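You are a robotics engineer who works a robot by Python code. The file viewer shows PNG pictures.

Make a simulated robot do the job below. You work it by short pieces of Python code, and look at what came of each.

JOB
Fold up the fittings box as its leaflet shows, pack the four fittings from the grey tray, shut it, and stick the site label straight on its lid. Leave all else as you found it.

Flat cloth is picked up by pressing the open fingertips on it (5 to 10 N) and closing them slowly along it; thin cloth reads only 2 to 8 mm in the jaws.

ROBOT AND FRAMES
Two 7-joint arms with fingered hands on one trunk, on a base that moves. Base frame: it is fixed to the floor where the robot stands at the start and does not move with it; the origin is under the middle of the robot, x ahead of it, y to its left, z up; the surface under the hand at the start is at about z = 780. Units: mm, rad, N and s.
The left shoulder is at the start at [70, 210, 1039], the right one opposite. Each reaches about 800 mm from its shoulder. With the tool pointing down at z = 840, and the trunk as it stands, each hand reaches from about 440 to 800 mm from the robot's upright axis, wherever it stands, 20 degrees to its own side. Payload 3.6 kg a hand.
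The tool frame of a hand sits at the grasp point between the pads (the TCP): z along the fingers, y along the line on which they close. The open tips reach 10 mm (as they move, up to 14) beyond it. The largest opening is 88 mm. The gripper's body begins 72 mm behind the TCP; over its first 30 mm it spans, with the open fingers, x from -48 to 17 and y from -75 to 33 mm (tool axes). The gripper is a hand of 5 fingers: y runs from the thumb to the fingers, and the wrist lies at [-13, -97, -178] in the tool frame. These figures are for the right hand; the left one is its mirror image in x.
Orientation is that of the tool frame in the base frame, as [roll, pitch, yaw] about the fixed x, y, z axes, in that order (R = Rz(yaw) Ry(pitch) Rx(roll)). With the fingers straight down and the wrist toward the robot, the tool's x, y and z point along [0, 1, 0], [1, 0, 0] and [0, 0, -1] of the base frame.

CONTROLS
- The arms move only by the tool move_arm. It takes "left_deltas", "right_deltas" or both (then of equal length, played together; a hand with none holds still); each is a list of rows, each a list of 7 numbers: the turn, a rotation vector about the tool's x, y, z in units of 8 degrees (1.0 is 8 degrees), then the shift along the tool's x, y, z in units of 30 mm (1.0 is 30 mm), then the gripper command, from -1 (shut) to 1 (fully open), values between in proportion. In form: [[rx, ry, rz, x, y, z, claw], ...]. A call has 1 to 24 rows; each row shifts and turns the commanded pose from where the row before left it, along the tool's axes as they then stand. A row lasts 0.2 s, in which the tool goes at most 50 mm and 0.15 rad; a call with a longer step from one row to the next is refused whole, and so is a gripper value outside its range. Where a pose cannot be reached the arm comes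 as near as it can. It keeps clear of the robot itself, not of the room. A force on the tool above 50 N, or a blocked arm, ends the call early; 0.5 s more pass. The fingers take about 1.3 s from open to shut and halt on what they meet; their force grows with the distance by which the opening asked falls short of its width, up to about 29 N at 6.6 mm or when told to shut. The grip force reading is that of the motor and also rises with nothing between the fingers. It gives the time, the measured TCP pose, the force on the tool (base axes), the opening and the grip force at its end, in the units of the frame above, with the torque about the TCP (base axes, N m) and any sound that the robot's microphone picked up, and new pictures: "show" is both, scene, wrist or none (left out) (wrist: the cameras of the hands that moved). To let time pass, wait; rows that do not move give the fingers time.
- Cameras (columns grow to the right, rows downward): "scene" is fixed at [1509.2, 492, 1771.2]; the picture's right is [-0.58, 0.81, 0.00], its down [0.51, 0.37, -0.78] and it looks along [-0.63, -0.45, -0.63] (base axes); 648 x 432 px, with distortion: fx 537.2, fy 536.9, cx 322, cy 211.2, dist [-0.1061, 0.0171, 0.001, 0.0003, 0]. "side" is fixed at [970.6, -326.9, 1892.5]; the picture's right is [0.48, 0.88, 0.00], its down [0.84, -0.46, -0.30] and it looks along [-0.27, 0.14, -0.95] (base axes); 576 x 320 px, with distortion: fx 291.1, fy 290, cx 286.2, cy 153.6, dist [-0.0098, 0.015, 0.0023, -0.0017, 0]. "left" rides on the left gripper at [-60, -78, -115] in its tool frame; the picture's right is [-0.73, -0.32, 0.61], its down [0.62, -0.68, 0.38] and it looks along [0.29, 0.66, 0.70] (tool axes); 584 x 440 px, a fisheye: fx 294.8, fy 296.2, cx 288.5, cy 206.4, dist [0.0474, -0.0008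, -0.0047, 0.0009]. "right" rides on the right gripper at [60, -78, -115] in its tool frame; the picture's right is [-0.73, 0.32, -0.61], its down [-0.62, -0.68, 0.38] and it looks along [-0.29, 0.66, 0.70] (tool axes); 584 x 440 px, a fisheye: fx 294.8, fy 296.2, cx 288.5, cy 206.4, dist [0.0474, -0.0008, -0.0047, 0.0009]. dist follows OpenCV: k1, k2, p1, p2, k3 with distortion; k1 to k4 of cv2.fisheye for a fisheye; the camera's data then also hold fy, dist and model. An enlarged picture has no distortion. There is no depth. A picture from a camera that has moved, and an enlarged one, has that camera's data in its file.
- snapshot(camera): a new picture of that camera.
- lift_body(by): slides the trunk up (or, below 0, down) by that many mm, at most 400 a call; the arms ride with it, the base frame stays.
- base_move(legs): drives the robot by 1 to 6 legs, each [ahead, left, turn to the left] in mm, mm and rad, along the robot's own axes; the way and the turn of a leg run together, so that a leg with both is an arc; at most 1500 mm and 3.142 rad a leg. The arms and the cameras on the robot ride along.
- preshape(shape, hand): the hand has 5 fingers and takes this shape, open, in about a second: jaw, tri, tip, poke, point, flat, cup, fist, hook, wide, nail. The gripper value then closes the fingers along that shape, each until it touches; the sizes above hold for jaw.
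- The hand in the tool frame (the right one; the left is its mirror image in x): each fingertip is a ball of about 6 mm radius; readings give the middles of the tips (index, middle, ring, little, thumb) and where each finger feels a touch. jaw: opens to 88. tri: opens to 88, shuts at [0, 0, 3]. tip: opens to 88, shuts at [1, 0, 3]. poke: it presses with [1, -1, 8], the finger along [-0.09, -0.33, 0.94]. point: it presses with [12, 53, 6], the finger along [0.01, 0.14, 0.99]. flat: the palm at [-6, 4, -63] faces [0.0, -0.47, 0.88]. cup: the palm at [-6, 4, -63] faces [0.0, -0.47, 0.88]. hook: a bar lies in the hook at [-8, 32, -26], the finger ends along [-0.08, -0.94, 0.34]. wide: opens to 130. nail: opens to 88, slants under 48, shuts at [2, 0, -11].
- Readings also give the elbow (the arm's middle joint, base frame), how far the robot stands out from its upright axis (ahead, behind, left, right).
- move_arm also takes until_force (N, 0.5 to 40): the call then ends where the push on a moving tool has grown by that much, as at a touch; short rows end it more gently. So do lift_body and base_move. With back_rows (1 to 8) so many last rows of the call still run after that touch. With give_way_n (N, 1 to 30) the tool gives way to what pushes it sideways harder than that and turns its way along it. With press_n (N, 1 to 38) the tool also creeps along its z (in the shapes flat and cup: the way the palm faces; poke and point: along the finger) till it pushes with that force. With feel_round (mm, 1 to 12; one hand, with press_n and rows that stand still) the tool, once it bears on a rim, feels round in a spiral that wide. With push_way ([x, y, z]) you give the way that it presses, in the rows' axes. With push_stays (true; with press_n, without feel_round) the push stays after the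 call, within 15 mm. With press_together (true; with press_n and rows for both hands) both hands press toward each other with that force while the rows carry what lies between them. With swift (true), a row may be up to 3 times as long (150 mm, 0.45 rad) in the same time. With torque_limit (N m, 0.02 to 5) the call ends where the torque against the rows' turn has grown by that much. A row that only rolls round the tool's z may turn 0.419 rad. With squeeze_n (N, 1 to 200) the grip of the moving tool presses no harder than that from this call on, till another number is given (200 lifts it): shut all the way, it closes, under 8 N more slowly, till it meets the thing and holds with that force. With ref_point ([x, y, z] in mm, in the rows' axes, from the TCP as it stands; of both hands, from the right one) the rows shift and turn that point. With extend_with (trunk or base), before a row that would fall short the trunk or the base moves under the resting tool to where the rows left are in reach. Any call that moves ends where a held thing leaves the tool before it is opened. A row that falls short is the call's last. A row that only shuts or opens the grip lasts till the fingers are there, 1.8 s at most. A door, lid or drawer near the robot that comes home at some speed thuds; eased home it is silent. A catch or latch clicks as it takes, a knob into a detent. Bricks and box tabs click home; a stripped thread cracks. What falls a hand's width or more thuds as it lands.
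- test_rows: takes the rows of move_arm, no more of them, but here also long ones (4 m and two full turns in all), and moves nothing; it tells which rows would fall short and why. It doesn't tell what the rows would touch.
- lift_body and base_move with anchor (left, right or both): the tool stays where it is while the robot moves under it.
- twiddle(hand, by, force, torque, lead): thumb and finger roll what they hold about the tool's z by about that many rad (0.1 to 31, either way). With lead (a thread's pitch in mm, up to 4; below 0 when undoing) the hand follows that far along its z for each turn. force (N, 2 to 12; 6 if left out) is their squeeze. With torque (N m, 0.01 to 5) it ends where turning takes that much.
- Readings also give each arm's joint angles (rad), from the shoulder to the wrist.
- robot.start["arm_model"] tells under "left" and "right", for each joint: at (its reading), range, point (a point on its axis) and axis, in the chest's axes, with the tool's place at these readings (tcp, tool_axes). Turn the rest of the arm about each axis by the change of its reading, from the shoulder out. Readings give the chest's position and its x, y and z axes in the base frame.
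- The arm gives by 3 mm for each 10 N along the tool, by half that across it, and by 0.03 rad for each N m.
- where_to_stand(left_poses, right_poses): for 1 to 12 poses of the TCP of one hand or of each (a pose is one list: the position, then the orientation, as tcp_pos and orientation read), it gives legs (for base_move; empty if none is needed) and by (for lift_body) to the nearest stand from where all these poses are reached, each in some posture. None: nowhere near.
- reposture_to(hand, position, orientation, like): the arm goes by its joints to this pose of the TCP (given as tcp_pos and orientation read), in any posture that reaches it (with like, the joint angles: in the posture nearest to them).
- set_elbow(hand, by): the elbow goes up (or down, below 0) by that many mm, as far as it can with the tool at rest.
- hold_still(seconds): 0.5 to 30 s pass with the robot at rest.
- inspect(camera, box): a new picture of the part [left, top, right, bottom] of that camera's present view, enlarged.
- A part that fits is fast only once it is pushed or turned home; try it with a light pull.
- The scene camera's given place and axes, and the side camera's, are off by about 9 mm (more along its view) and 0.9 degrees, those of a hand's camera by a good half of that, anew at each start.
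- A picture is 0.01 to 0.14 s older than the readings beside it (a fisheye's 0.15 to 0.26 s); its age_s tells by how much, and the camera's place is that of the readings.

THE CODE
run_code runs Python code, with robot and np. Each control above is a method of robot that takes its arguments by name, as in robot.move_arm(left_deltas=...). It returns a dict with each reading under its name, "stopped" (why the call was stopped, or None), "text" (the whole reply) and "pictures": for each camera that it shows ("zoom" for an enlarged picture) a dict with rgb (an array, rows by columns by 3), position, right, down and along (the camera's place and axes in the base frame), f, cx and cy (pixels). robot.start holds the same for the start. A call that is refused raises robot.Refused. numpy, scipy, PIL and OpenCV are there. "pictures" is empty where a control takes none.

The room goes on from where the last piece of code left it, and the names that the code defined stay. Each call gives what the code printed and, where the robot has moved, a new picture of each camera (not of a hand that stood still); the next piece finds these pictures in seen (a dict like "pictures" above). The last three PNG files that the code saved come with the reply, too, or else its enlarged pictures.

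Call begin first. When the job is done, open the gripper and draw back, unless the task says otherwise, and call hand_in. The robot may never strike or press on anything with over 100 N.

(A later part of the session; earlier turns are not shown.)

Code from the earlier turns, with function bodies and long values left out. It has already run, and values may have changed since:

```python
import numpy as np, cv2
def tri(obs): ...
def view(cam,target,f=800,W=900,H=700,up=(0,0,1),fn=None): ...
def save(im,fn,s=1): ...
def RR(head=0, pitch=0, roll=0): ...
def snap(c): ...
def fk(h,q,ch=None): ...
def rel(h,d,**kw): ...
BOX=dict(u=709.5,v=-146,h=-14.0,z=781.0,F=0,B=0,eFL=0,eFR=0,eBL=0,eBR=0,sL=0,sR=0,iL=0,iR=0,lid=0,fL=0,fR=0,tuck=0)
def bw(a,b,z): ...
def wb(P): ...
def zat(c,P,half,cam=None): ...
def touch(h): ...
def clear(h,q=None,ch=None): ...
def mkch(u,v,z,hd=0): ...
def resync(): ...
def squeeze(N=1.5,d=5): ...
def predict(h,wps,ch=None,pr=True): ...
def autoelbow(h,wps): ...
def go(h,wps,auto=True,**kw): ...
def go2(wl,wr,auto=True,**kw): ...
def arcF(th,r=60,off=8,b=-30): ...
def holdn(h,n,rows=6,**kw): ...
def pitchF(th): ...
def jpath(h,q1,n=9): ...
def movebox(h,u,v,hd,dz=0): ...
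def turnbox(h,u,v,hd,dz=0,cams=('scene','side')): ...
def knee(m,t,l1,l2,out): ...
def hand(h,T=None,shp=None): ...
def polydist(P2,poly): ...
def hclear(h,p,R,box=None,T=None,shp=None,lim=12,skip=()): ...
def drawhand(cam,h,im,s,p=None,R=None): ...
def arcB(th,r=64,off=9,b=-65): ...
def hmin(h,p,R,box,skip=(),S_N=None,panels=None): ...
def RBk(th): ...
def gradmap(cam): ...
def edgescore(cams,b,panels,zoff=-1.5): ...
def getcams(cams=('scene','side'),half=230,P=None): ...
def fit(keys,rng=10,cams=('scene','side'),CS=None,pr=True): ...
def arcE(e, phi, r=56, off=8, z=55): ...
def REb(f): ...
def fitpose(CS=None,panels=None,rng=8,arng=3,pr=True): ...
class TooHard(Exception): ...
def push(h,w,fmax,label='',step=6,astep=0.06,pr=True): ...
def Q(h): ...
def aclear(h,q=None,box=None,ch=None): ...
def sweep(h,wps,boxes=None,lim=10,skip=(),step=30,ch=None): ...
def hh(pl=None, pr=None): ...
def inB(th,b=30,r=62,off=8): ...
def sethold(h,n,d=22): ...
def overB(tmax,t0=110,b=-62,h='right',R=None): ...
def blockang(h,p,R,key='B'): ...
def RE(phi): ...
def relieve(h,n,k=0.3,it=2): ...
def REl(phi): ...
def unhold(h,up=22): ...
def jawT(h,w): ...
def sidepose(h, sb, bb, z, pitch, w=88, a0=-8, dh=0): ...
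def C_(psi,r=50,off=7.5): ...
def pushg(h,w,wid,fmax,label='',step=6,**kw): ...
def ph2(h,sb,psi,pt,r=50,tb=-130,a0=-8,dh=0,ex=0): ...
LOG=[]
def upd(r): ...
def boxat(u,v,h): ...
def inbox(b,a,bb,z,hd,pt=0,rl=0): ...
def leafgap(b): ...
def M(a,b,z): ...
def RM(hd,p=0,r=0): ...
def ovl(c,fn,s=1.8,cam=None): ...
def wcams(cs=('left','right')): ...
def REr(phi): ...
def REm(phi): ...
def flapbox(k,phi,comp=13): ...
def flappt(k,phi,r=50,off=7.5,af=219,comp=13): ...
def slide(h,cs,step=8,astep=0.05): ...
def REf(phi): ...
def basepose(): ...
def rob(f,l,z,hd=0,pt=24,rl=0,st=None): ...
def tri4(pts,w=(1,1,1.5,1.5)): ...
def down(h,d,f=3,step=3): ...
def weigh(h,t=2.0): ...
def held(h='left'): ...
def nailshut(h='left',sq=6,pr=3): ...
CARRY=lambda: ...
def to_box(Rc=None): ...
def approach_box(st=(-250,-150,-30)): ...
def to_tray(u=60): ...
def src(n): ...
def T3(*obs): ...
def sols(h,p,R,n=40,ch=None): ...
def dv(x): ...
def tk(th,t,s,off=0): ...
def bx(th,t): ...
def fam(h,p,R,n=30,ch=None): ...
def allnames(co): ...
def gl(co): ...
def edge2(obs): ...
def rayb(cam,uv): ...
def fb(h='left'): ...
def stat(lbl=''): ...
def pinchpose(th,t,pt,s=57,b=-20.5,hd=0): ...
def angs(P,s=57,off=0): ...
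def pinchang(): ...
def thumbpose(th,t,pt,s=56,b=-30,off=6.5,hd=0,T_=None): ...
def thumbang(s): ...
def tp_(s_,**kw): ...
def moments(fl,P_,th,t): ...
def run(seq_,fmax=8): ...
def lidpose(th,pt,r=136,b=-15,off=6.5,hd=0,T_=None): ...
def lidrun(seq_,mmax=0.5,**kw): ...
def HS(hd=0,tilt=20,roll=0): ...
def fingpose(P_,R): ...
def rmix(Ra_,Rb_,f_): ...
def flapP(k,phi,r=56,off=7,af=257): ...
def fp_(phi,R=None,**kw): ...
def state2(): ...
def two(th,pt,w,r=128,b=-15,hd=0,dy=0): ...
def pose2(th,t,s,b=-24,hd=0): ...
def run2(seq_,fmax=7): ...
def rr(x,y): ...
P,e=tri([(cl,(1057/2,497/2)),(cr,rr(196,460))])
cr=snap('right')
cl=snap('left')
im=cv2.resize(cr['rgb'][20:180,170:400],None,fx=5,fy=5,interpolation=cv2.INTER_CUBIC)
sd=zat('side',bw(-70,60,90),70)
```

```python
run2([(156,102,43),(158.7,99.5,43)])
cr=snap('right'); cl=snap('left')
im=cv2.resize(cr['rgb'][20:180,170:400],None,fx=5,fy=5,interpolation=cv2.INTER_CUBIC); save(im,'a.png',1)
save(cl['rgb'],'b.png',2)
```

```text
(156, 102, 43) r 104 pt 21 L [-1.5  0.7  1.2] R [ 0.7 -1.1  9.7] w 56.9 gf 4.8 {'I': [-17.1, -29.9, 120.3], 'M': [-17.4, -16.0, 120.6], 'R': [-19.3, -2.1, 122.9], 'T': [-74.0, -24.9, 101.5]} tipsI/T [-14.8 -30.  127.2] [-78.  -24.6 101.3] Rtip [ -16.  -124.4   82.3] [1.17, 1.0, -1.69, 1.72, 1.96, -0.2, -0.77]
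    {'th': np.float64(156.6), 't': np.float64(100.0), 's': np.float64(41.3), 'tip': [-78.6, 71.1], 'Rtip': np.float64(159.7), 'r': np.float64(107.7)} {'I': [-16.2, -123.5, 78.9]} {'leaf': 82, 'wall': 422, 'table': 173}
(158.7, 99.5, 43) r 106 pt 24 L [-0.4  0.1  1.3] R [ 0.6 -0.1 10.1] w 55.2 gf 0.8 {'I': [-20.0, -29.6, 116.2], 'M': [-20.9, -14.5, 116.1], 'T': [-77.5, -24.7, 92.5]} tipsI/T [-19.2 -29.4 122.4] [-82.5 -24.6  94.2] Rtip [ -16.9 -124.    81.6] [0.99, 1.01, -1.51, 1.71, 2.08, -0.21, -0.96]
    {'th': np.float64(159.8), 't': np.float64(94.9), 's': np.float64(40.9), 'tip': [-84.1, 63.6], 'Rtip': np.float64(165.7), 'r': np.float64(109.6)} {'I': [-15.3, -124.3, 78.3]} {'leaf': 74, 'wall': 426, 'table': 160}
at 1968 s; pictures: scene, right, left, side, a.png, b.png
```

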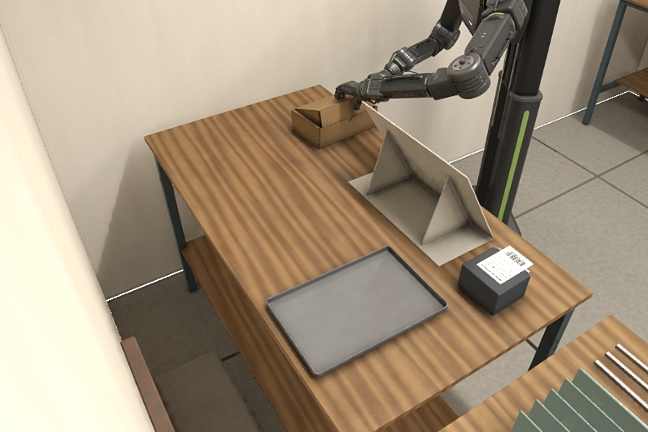

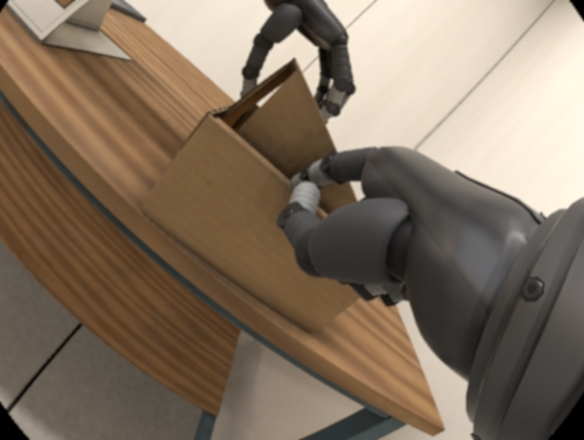

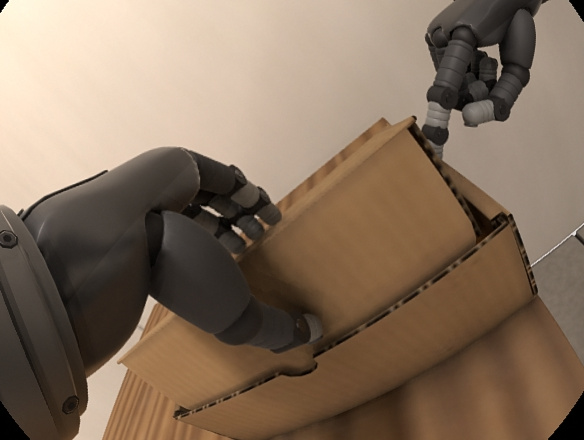

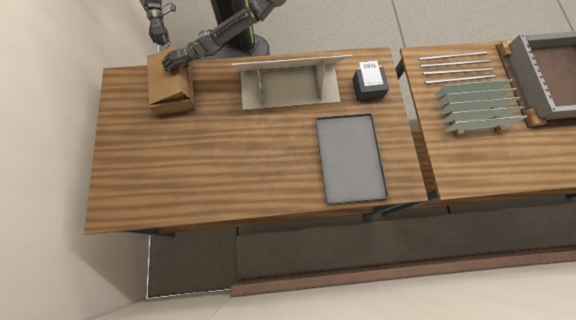

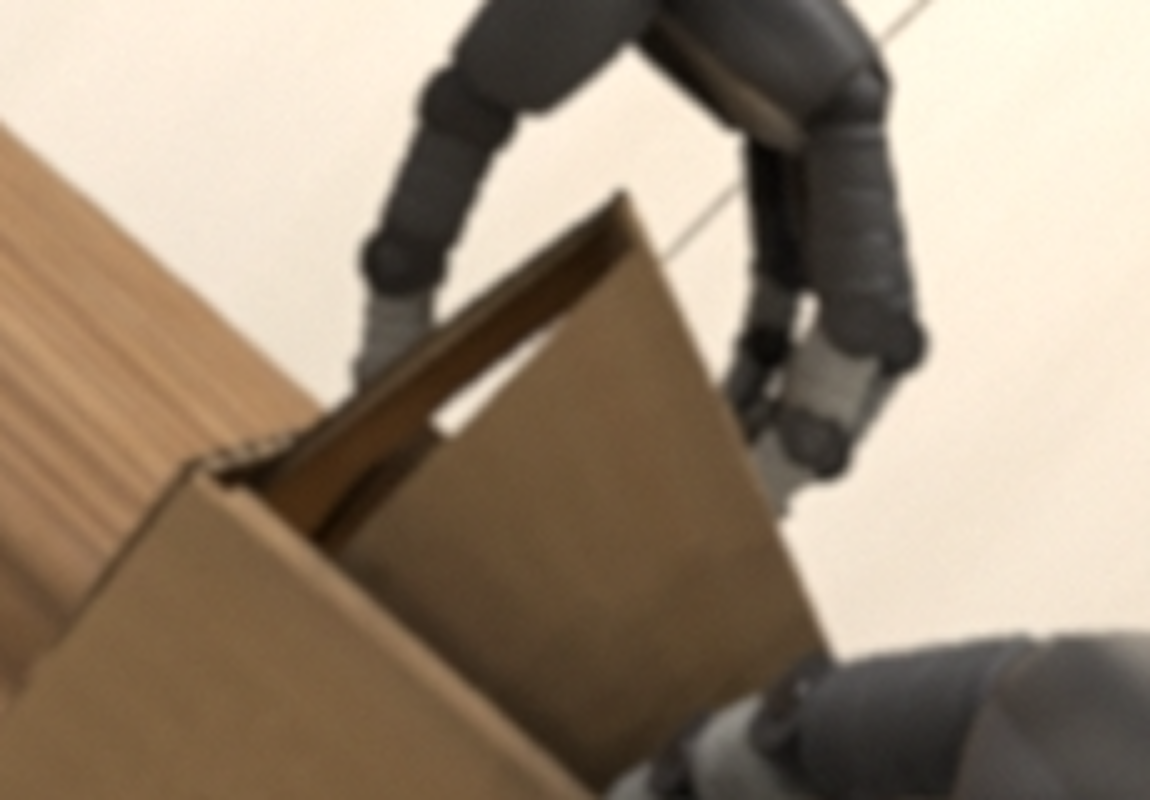

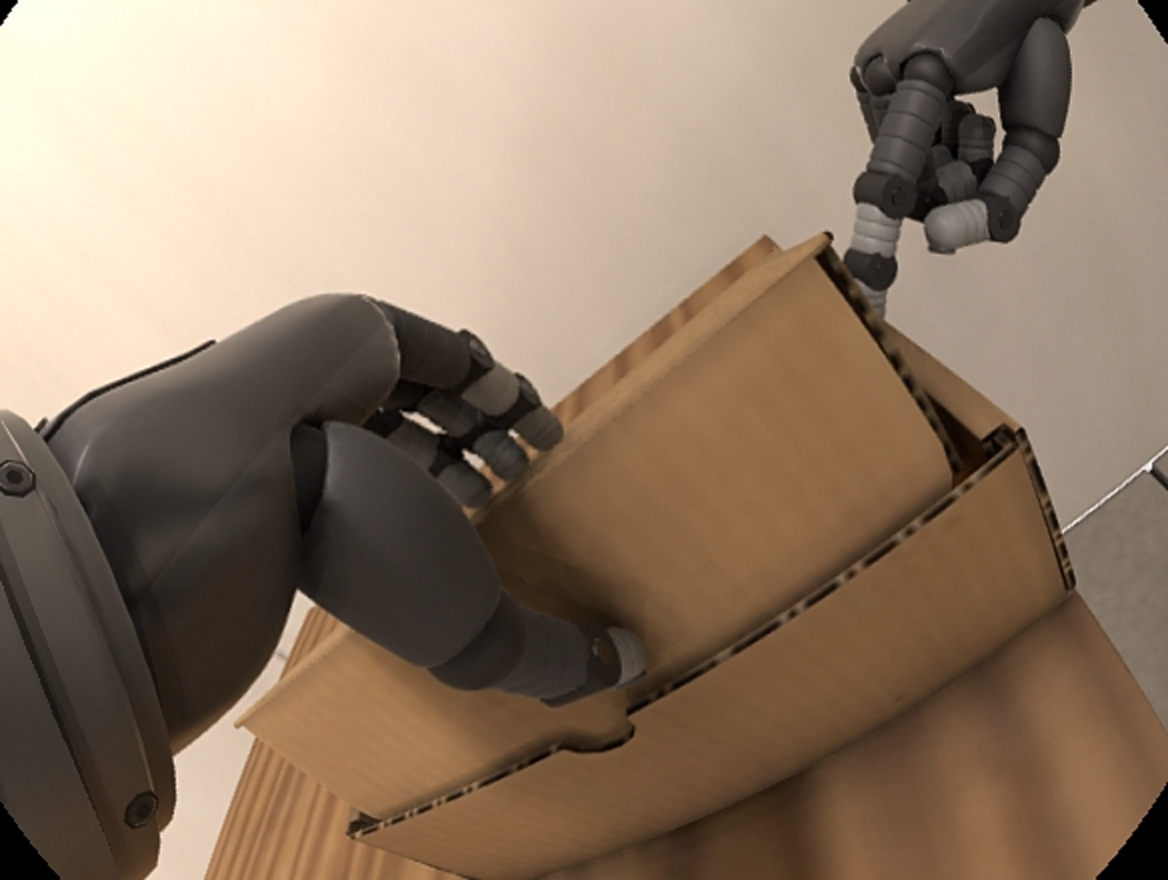

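```python
go('left',[two(160,20,72,r=110,dy=-1)],g=72/44-1,quiet=True,auto=False,step=4,hold=2); stat(); print('   ',state2())
go('left',[two(160.5,18,86,r=110,dy=-1)],g=86/44-1,quiet=True,auto=False,step=4,hold=2); stat(); print('   ',state2())
for th in (164,168,172,175,178):
    go('left',[two(th,18,86,r=111,dy=-1)],quiet=True,auto=False,step=4); fl,fr=stat(str(th)); print('   ',state2()['th'],clear('left'),touch('right'))
    if np.linalg.norm(fl)>9: print('too hard'); break
cr=snap('right'); cl=snap('left')
view(cr,bw(-30,-20,80),f=800,W=900,H=700,fn='a.png')
save(cl['rgb'],'b.png',2)
zs=zat('scene',bw(0,20,60),150); save(zs['rgb'],'c.png',1.5)
```

```text
L [-0.3 -0.2 -0.1] R [ 0.3 -1.3  9.4] w 70.8 gf 0.2 {} tipsI/T [-18.8 -29.6 123.6] [-99.6 -24.1  96.4] Rtip [ -16.4 -123.6   82.3] [1.15, 1.02, -1.69, 1.74, 1.95, -0.2, -0.77]
    {'th': np.float64(158.6), 't': np.float64(76.0), 's': np.float64(51.9), 'tip': [-105.3, 77.2], 'Rtip': np.float64(186.3), 'r': np.float64(109.7)}
 L [ 0.4 -0.  -0.1] R [ 0.6 -0.8  9.7] w 80.0 gf 0.1 {} tipsI/T [-20.7 -27.4 122. ] [-114.3  -21.7   93. ] Rtip [ -16.2 -123.6   82.6] [1.2, 1.03, -1.74, 1.74, 1.91, -0.21, -0.7]
    {'th': np.float64(159.7), 't': np.float64(64.8), 's': np.float64(62.3), 'tip': [-115.8, 82.3], 'Rtip': np.float64(196.8), 'r': np.float64(110.8)}
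164 L [1.6 0.8 2. ] R [ 0.2 -0.4  9.3] w 78.8 gf 0.1 {'I': [-24.7, -29.7, 111.8], 'M': [-23.1, -15.9, 113.2]} tipsI/T [-23.2 -29.1 116.2] [-117.   -23.5   87.6] Rtip [ -15.7 -123.6   82. ] [1.18, 1.04, -1.74, 1.74, 1.9, -0.21, -0.72]
    163.0 {'leaf': 75, 'wall': 447, 'table': 167} {'I': [-16.0, -123.1, 78.8]}
168 L [ 0.9 -0.2  1.3] R [ 0.5 -1.5  9.5] w 79.4 gf 0.0 {'I': [-31.3, -29.0, 101.2]} tipsI/T [-31.7 -28.5 105.4] [-119.   -23.2   80.6] Rtip [ -15.8 -123.8   82.1] [1.15, 1.03, -1.71, 1.73, 1.92, -0.21, -0.76]
    169.3 {'leaf': 72, 'wall': 448, 'table': 159} {'I': [-15.9, -123.5, 78.4]}
172 L [0.9 0.2 1.4] R [ 0.5 -0.2  9.8] w 79.0 gf 0.0 {'I': [-34.3, -28.0, 90.5]} tipsI/T [-35.3 -27.2  96.4] [-120.7  -23.2   72.1] Rtip [ -16.7 -123.8   83.2] [1.1, 1.03, -1.68, 1.71, 1.95, -0.21, -0.81]
    173.9 {'leaf': 66, 'wall': 451, 'table': 150} {'I': [-16.6, -123.7, 78.8]}
175 L [0.2 0.  0.5] R [ 0.7 -1.   9.6] w 78.3 gf 0.0 {'I': [-35.7, -28.7, 84.4]} tipsI/T [-34.8 -29.7  90.2] [-121.7  -23.3   65.5] Rtip [ -15.8 -123.5   82.4] [1.07, 1.02, -1.66, 1.7, 1.96, -0.21, -0.84]
    176.9 {'leaf': 64, 'wall': 452, 'table': 145} {'I': [-15.1, -124.2, 78.6]}
178 L [0.2 0.  0.7] R [ 0.4 -0.8  9.4] w 78.9 gf 0.0 {'I': [-36.6, -30.1, 80.1]} tipsI/T [-37.3 -31.1  85.8] [-123.7  -24.7   60.9] Rtip [ -16.5 -123.9   82.3] [1.04, 1.02, -1.64, 1.69, 1.98, -0.21, -0.86]
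    179.1 {'leaf': 61, 'wall': 454, 'table': 138} {'I': [-16.2, -124.0, 78.3]}
at 1982 s; pictures: scene, right, left, side, a.png, b.png, c.png
```

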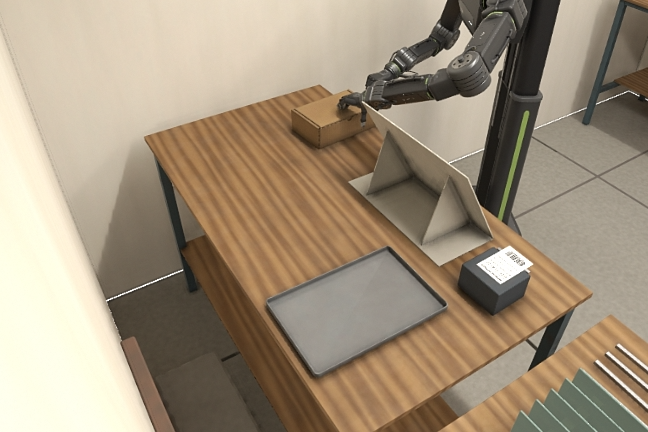

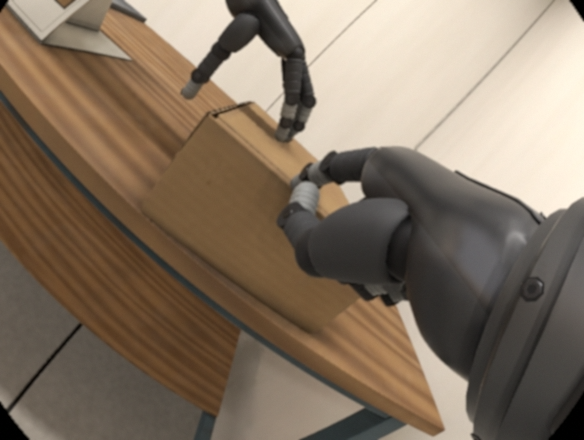

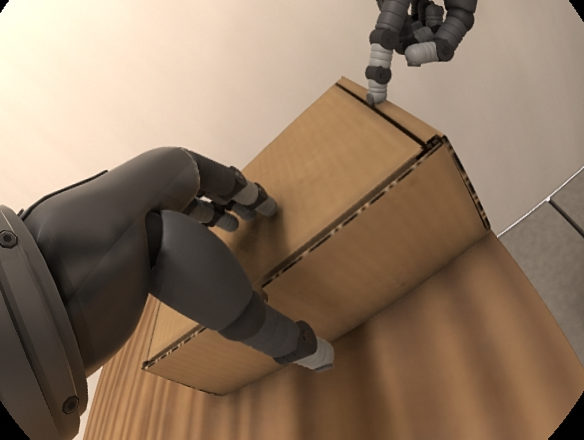

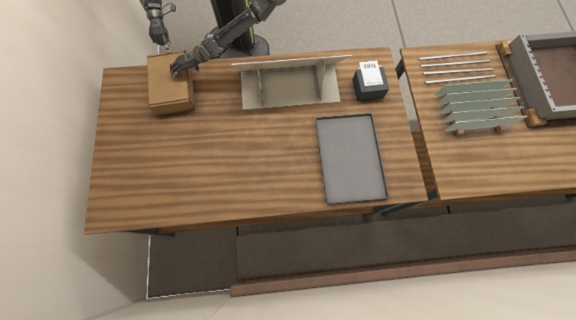

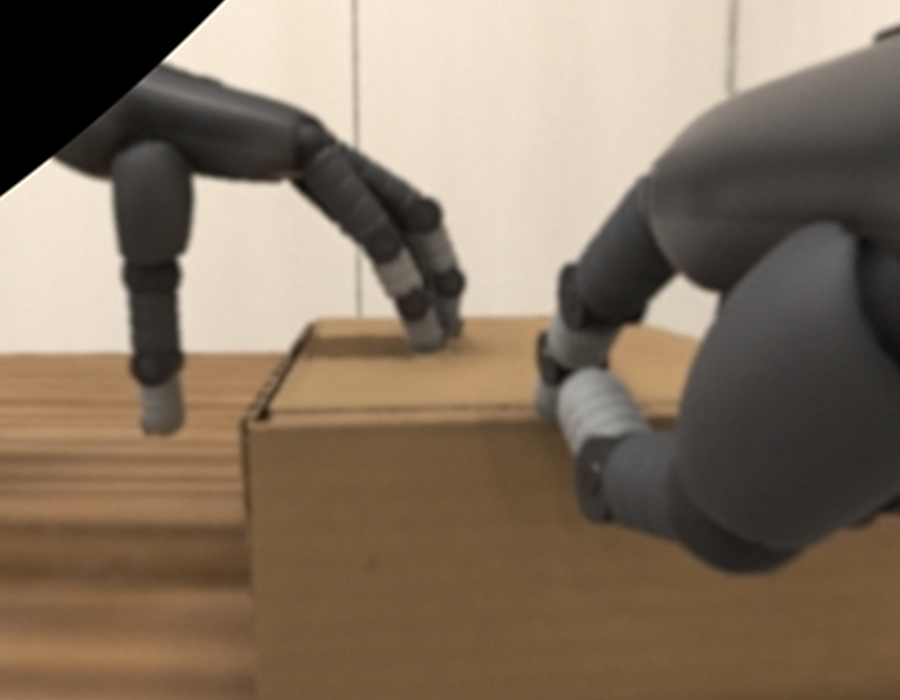

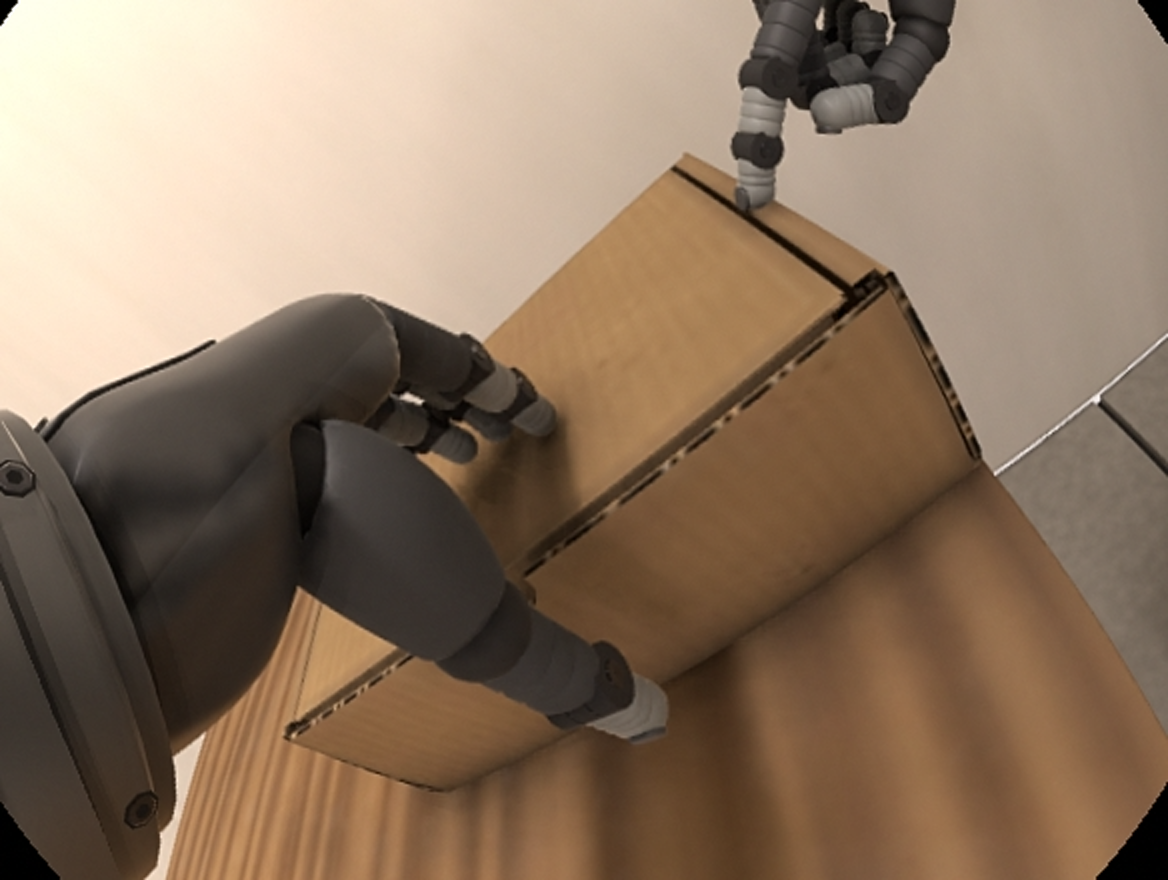

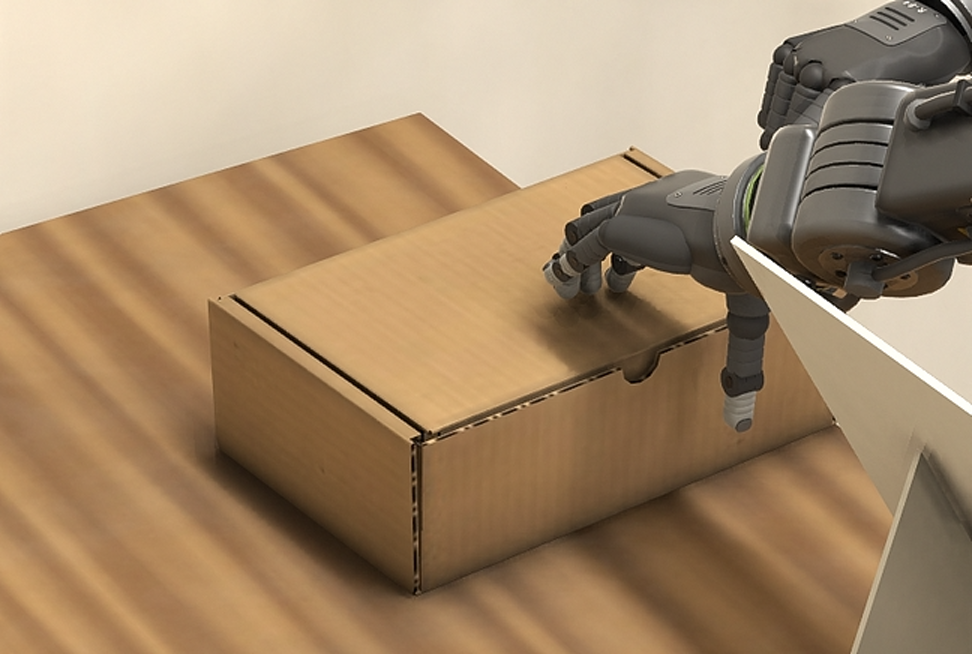

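```python
for i in range(4):
    rel('left',(0,0,-1.3),quiet=True,auto=False,step=1); fl,fr=stat('press'); print('   ',state2()['th'])
    if fl[2]>4: break
upd(robot.hold_still(seconds=2)); print(LOG)
rel('left',(0,0,8),quiet=True,auto=False,step=1); stat('lifted 8')
rel('left',(0,0,25),quiet=True,auto=False,step=5); stat('lifted')
upd(robot.hold_still(seconds=3))
cr=snap('right'); cl=snap('left')
view(cr,bw(-30,-20,80),f=800,W=900,H=700,fn='a.png')
save(cl['rgb'],'b.png',2)
zs=zat('scene',bw(0,20,60),150); save(zs['rgb'],'c.png',1.5)
```

```text
press L [0.4 0.2 0. ] R [ 0.5 -0.1  9.9] w 82.0 gf 0.1 {} tipsI/T [-28.6 -28.1  88.5] [-123.7  -23.1   59.1] Rtip [ -16.8 -123.8   82.2] [1.04, 1.02, -1.63, 1.69, 1.97, -0.21, -0.87]
    178.5
press L [-0.1  0.   0. ] R [ 0.5 -0.4  9.5] w 82.0 gf 0.0 {} tipsI/T [-27.2 -28.7  87.6] [-122.3  -23.7   58.2] Rtip [ -17.  -125.1   82.4] [1.03, 1.02, -1.62, 1.68, 1.98, -0.22, -0.88]
    179.0
press L [-0.   0.1  0.4] R [ 0.5 -1.   9. ] w 82.0 gf 0.1 {} tipsI/T [-27.6 -28.7  86.5] [-122.7  -23.8   57.1] Rtip [ -15.8 -123.6   82.8] [1.03, 1.01, -1.62, 1.68, 1.98, -0.22, -0.88]
    179.6
press L [-0.3  0.4  0.1] R [ 0.1 -0.4  9. ] w 82.0 gf 0.2 {} tipsI/T [-27.7 -28.6  86.5] [-122.8  -23.7   57.1] Rtip [ -15.9 -123.5   82.9] [1.03, 1.01, -1.62, 1.68, 1.98, -0.22, -0.88]
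    179.6
[(1151.7, 'heard: click, click')]
lifted 8 L [ 0.2 -0.   0.2] R [ 0.5 -0.3 10. ] w 82.0 gf 0.0 {} tipsI/T [-28.5 -28.6  93.7] [-123.6  -23.6   64.3] Rtip [ -16.9 -123.6   82. ] [1.08, 1.02, -1.67, 1.7, 1.98, -0.21, -0.86]
lifted L [-0.  -0.  -0.3] R [ 0.4 -0.6 10. ] w 82.0 gf 0.0 {} tipsI/T [-27.9 -28.5 119.1] [-123.   -23.5   89.7] Rtip [ -16.9 -123.6   82.1] [1.18, 1.06, -1.74, 1.76, 1.9, -0.21, -0.72]
at 1997 s; pictures: scene, right, left, side, a.png, b.png, c.png
```

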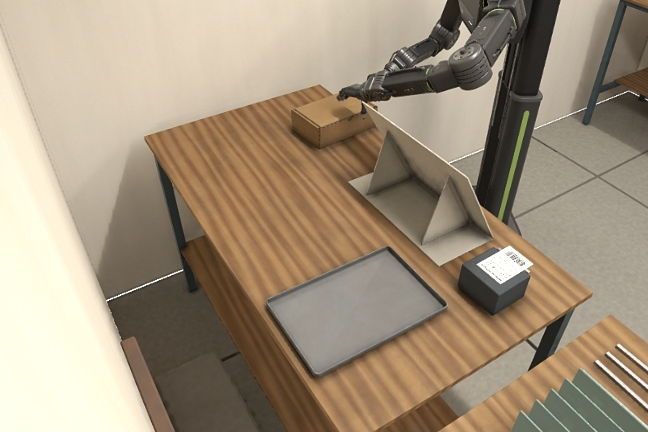

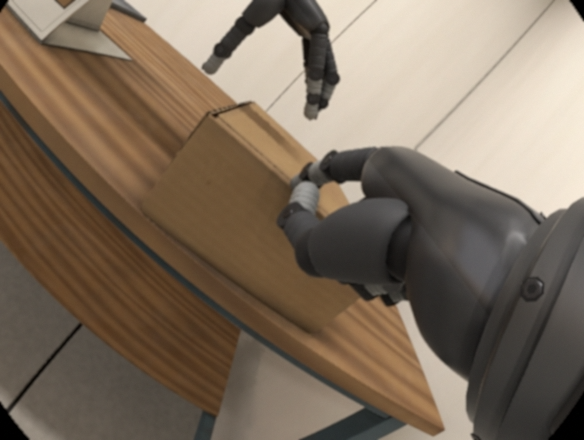

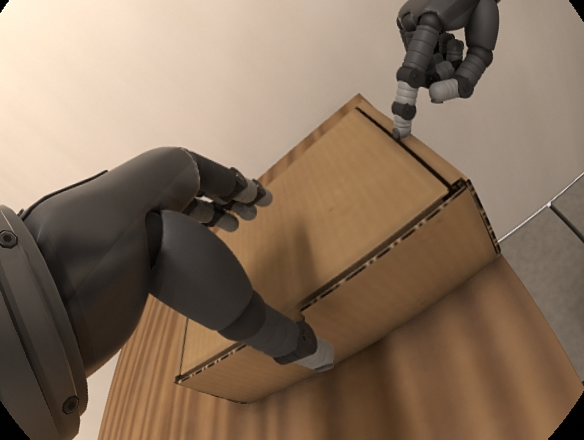

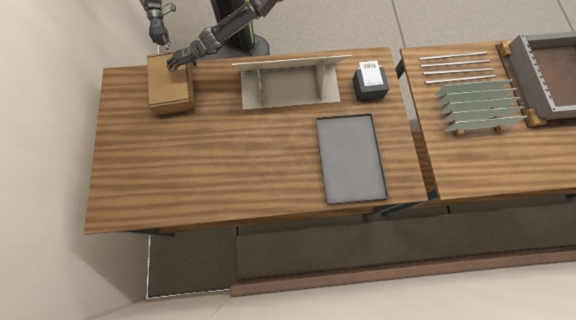

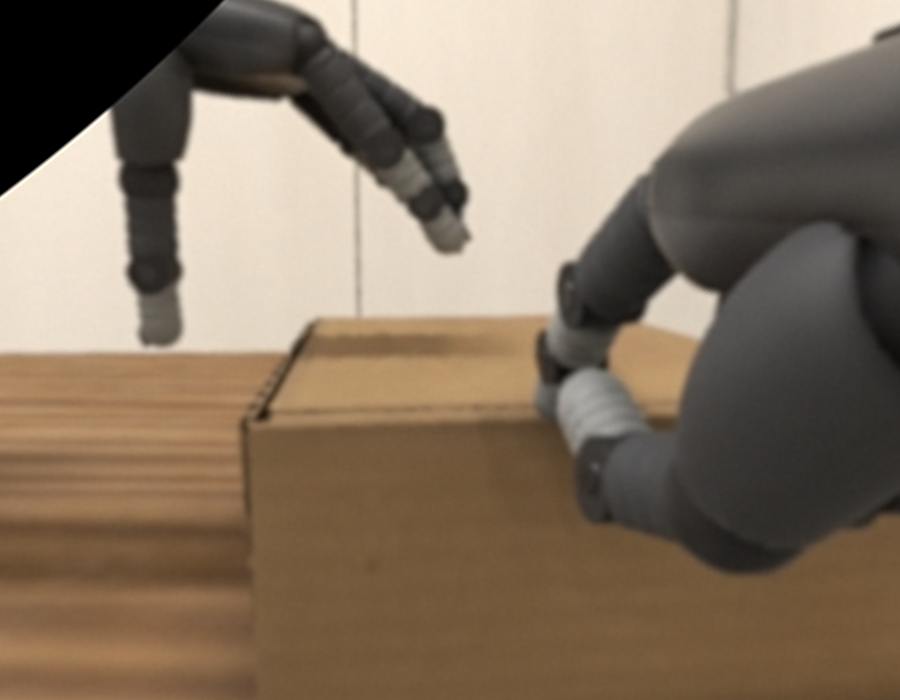

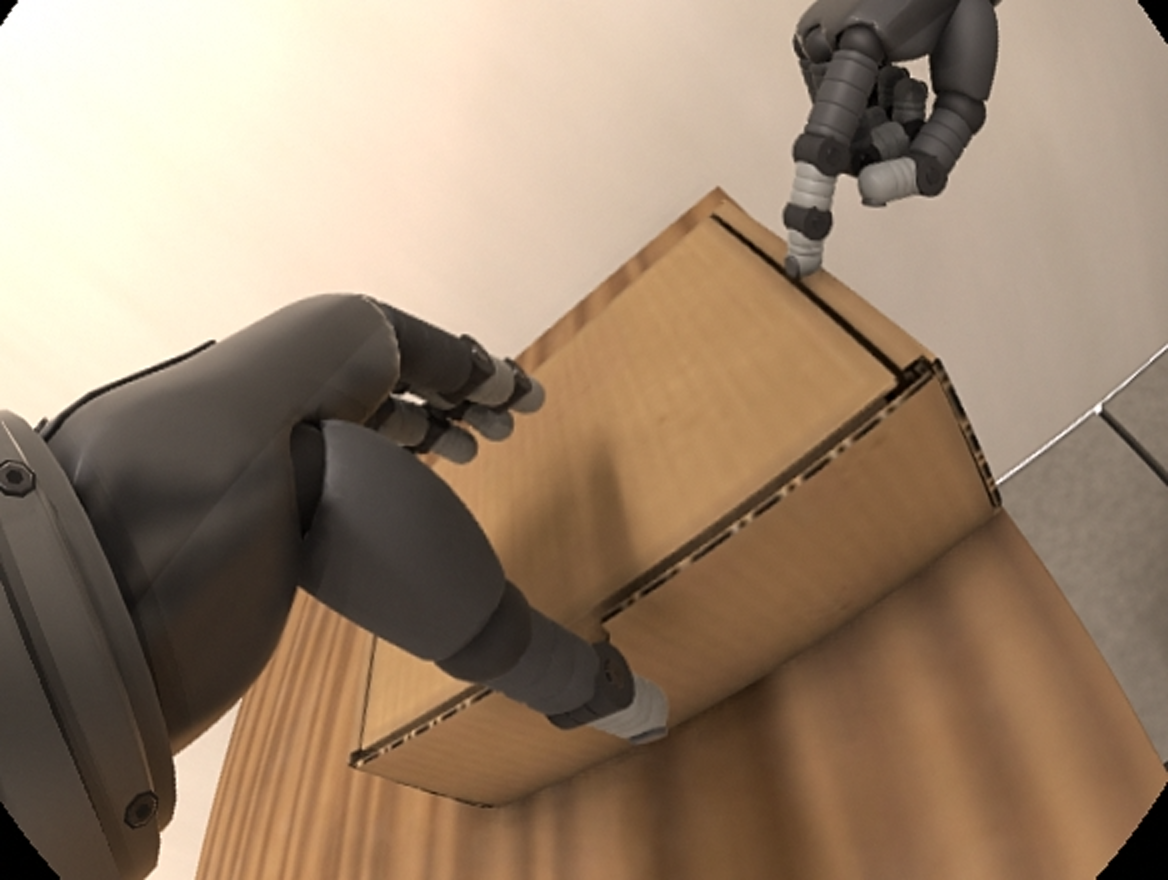

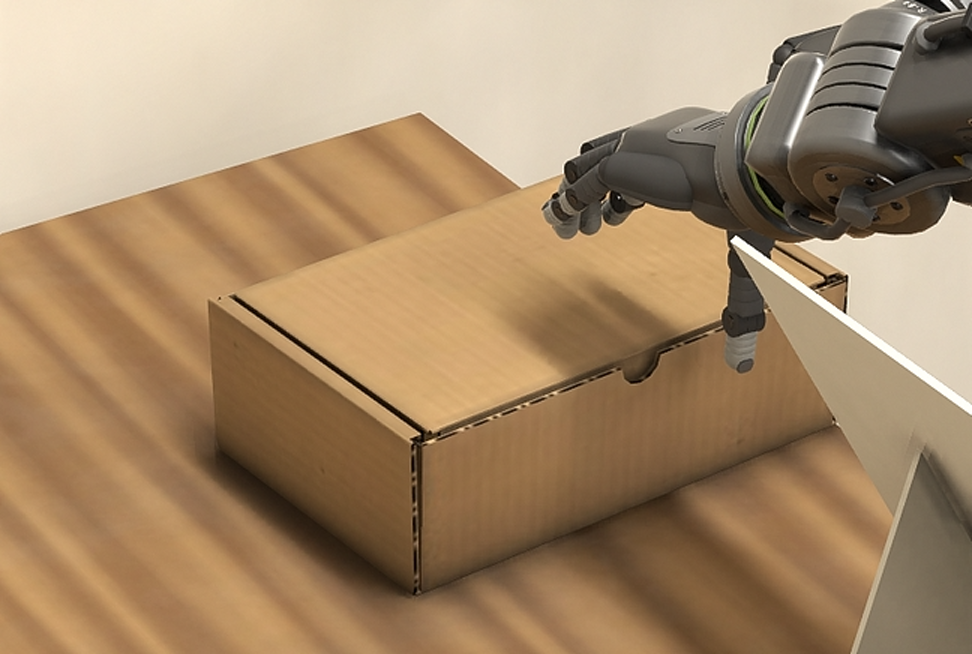

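```python
go('left',[two(176,18,86,r=128,dy=0)],quiet=True,auto=False,step=5)
down('left',14,f=4,step=1); stat('home'); print(state2()['th'],LOG)
rel('left',(0,0,6),quiet=True,auto=False,step=1)
rel('left',(0,0,30),quiet=True,auto=False,step=5); stat('lifted')
upd(robot.hold_still(seconds=2))
cr=snap('right'); cl=snap('left')
view(cr,bw(-30,-20,80),f=1000,W=900,H=700,fn='a.png')
zs=zat('scene',bw(0,20,60),150); save(zs['rgb'],'c.png',1.5)
```

```text
down None tcp [ 278.2 -237.3  850.5] F [0.9 0.2 3.1] tipz [864.5 862.9 865.9 879.6 834.4] [None, [9.2, 50.7, 9.5], None, None, None]
home L [0.5 0.4 2.1] R [-0.2 -0.5  9.5] w 81.7 gf 0.1 {'M': [-40.1, -15.3, 75.3]} tipsI/T [-44.9 -28.9  81.8] [-139.7  -23.1   51.7] Rtip [ -15.2 -123.7   82.5] [0.94, 1.05, -1.53, 1.68, 2.07, -0.25, -1.02]
181.7 [(1151.7, 'heard: click, click')]
lifted L [ 0.3  0.1 -0.2] R [ 0.3 -1.2  9.7] w 81.4 gf 0.0 {} tipsI/T [-46.1 -27.9 116.3] [-141.   -22.2   86.5] Rtip [ -17.1 -123.9   82.2] [1.11, 1.11, -1.66, 1.77, 2.0, -0.24, -0.86]
at 2009 s; pictures: scene, right, left, side, a.png, c.png
```

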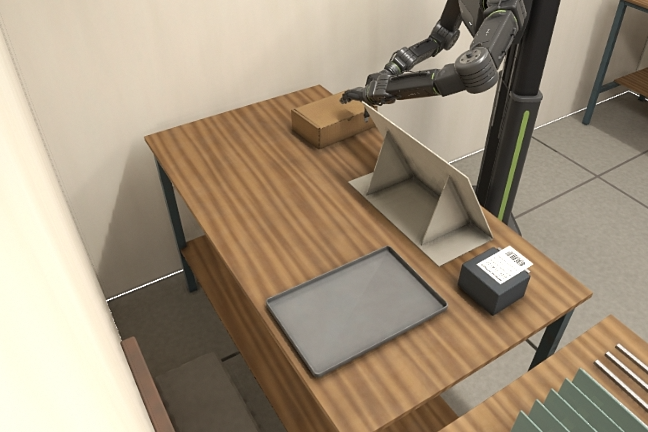

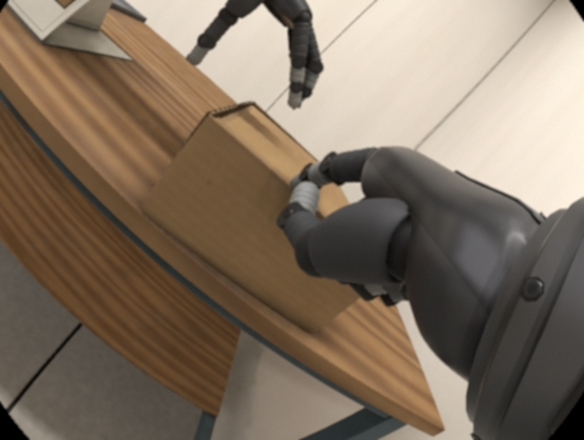

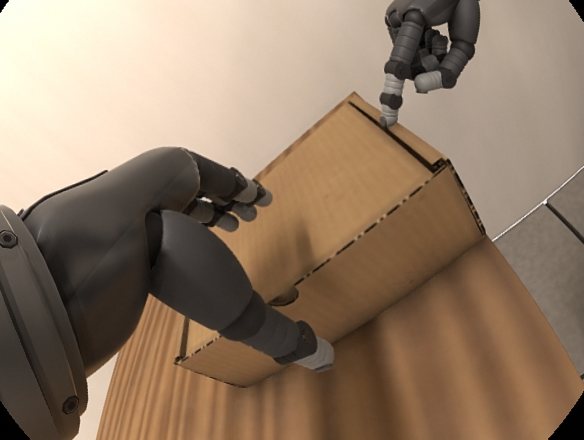

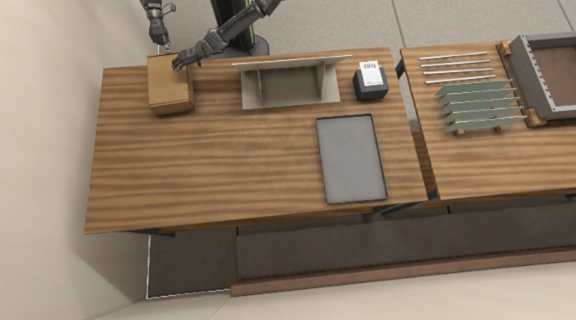

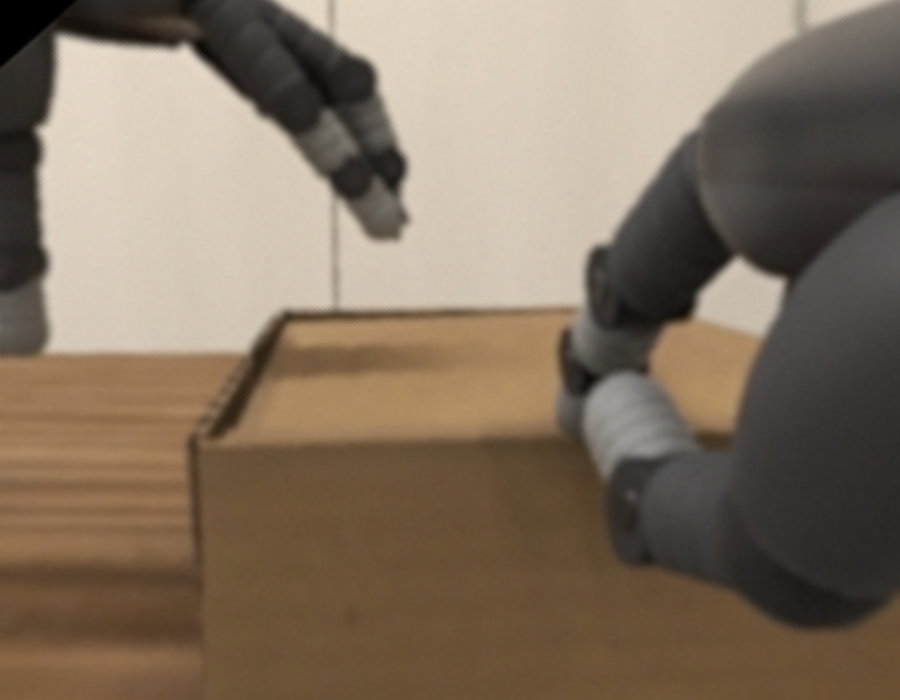

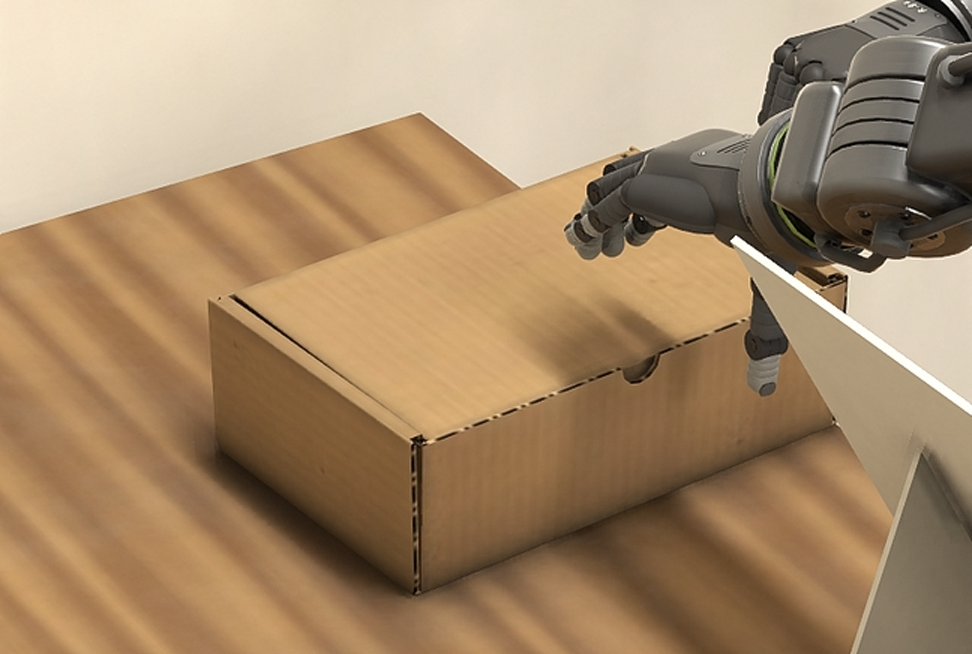

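```python
BOX['lid']=181.5-BOX['B']; BOX['tuck']=88; BOX['fL']=98
def bwx(bxp,a,b,z):
    h=np.radians(bxp[2]); return np.array([bxp[0]+a*np.cos(h)-b*np.sin(h),bxp[1]+a*np.sin(h)+b*np.cos(h),782.5+z])
for bxp in [(312,-327,-84),(325,-385,-60),(339,-408,-45),(320,-340,-45)]:
    for zc in (1230,1130):
        ch=mkch(-250,-150,zc,-30)
        print(bxp,zc)
        p=bwx(bxp,-48,-19,97); R=RR(bxp[2],72,0)
        S=sols('left',p,R,n=14,ch=ch); S.sort(key=lambda q:-min(clear('left',q,ch)['leaf'],150)+40*abs(q[5]))
        for q in S[:3]: print('   L',q.round(2),clear('left',q,ch),fk('left',q,ch)[2][3].round())
```

```text
(312, -327, -84) 1230
   L [ 0.24  0.49 -0.45  1.12  2.83 -1.04 -2.26] {'leaf': -5, 'wall': 425, 'table': 7} [ 63.  69. 968.]
   L [ 0.46  0.7  -1.04  1.12 -2.83 -1.05 -2.6 ] {'leaf': -7, 'wall': 425, 'table': 7} [ 115.   90. 1013.]
   L [ 0.5   0.71 -1.11  1.12  0.38  1.06  0.51] {'leaf': -7, 'wall': 425, 'table': 7} [ 121.   90. 1018.]
(312, -327, -84) 1130
   L [ 0.57  0.94 -1.11  1.54  0.53  0.81  0.48] {'leaf': -15, 'wall': 425, 'table': 7} [137. 140. 969.]
   L [ 0.12  0.21  0.13  1.54  2.07 -1.07 -1.62] {'leaf': -5, 'wall': 425, 'table': 6} [  7.  23. 837.]
   L [ 0.91  0.99 -1.61  1.54  0.87  0.95  0.27] {'leaf': -16, 'wall': 425, 'table': 7} [ 169.  130. 1011.]
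(325, -385, -60) 1230
   L [ 0.18  0.37 -0.58  1.32 -2.86 -0.61 -3.  ] {'leaf': 101, 'wall': 353, 'table': 7} [ 30.  43. 947.]
   L [ 0.07 -0.14  0.16  1.32 -1.03  0.83  0.92] {'leaf': 108, 'wall': 353, 'table': 7} [-59. -60. 929.]
   L [ 0.21  0.41 -0.66  1.32  0.41  0.63  0.06] {'leaf': 100, 'wall': 353, 'table': 7} [ 41.  48. 952.]
(325, -385, -60) 1130
   L [ 0.03  0.08 -0.1   1.71  2.11 -0.44 -1.93] {'leaf': 106, 'wall': 353, 'table': 7} [-41.  -3. 825.]
   L [ 0.13  0.42 -0.46  1.71  0.27  0.27  0.18] {'leaf': 90, 'wall': 353, 'table': 7} [ 28.  65. 851.]
   L [ 0.13  0.42 -0.46  1.71 -2.86 -0.28 -2.98] {'leaf': 90, 'wall': 353, 'table': 7} [ 28.  65. 851.]
(339, -408, -45) 1230
   L [ 0.25  0.27 -0.74  1.27 -2.25 -0.68  2.61] {'leaf': 154, 'wall': 319, 'table': 11} [ 31.   4. 944.]
   L [ 0.1  -0.4   0.3   1.28 -1.03  0.74  0.61] {'leaf': 179, 'wall': 318, 'table': 12} [ -89. -127.  949.]
   L [ 0.35  0.35 -0.94  1.27  1.14  0.79 -0.63] {'leaf': 146, 'wall': 319, 'table': 11} [ 60.  12. 958.]
(339, -408, -45) 1130
   L [ 0.06  0.03 -0.29  1.67  0.2   0.18 -0.17] {'leaf': 163, 'wall': 319, 'table': 11} [-41. -26. 826.]
   L [ 0.07  0.06 -0.32  1.67 -2.73 -0.19  2.79] {'leaf': 160, 'wall': 319, 'table': 12} [-35. -20. 827.]
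   L [ 0.04 -0.09 -0.17  1.67  2.57 -0.2  -2.63] {'leaf': 172, 'wall': 319, 'table': 11} [-65. -51. 827.]
(320, -340, -45) 1230
   L [-0.05  0.22 -0.36  1.49  0.34  0.53 -0.16] {'leaf': 134, 'wall': 387, 'table': 20} [-45.  40. 927.]
   L [-0.11 -0.08 -0.01  1.49 -0.52  0.57  0.46] {'leaf': 134, 'wall': 387, 'table': 20} [-99. -22. 923.]
   L [-0.07 -0.33  0.28  1.49 -1.04  0.75  0.76] {'leaf': 134, 'wall': 387, 'table': 20} [-123.  -85.  936.]
(320, -340, -45) 1130
   L [-0.12  0.09 -0.18  1.87  2.84 -0.18 -2.76] {'leaf': 134, 'wall': 387, 'table': 20} [-80.  21. 823.]
   L [-0.14 -0.   -0.11  1.87 -0.75  0.22  0.77] {'leaf': 134, 'wall': 387, 'table': 20} [-95.   2. 822.]
   L [ 0.12  0.58 -0.7   1.87 -1.7  -0.58  2.13] {'leaf': 115, 'wall': 387, 'table': 20} [ 40. 104. 868.]
at 2009 s; pictures: none, as the robot has not moved
```

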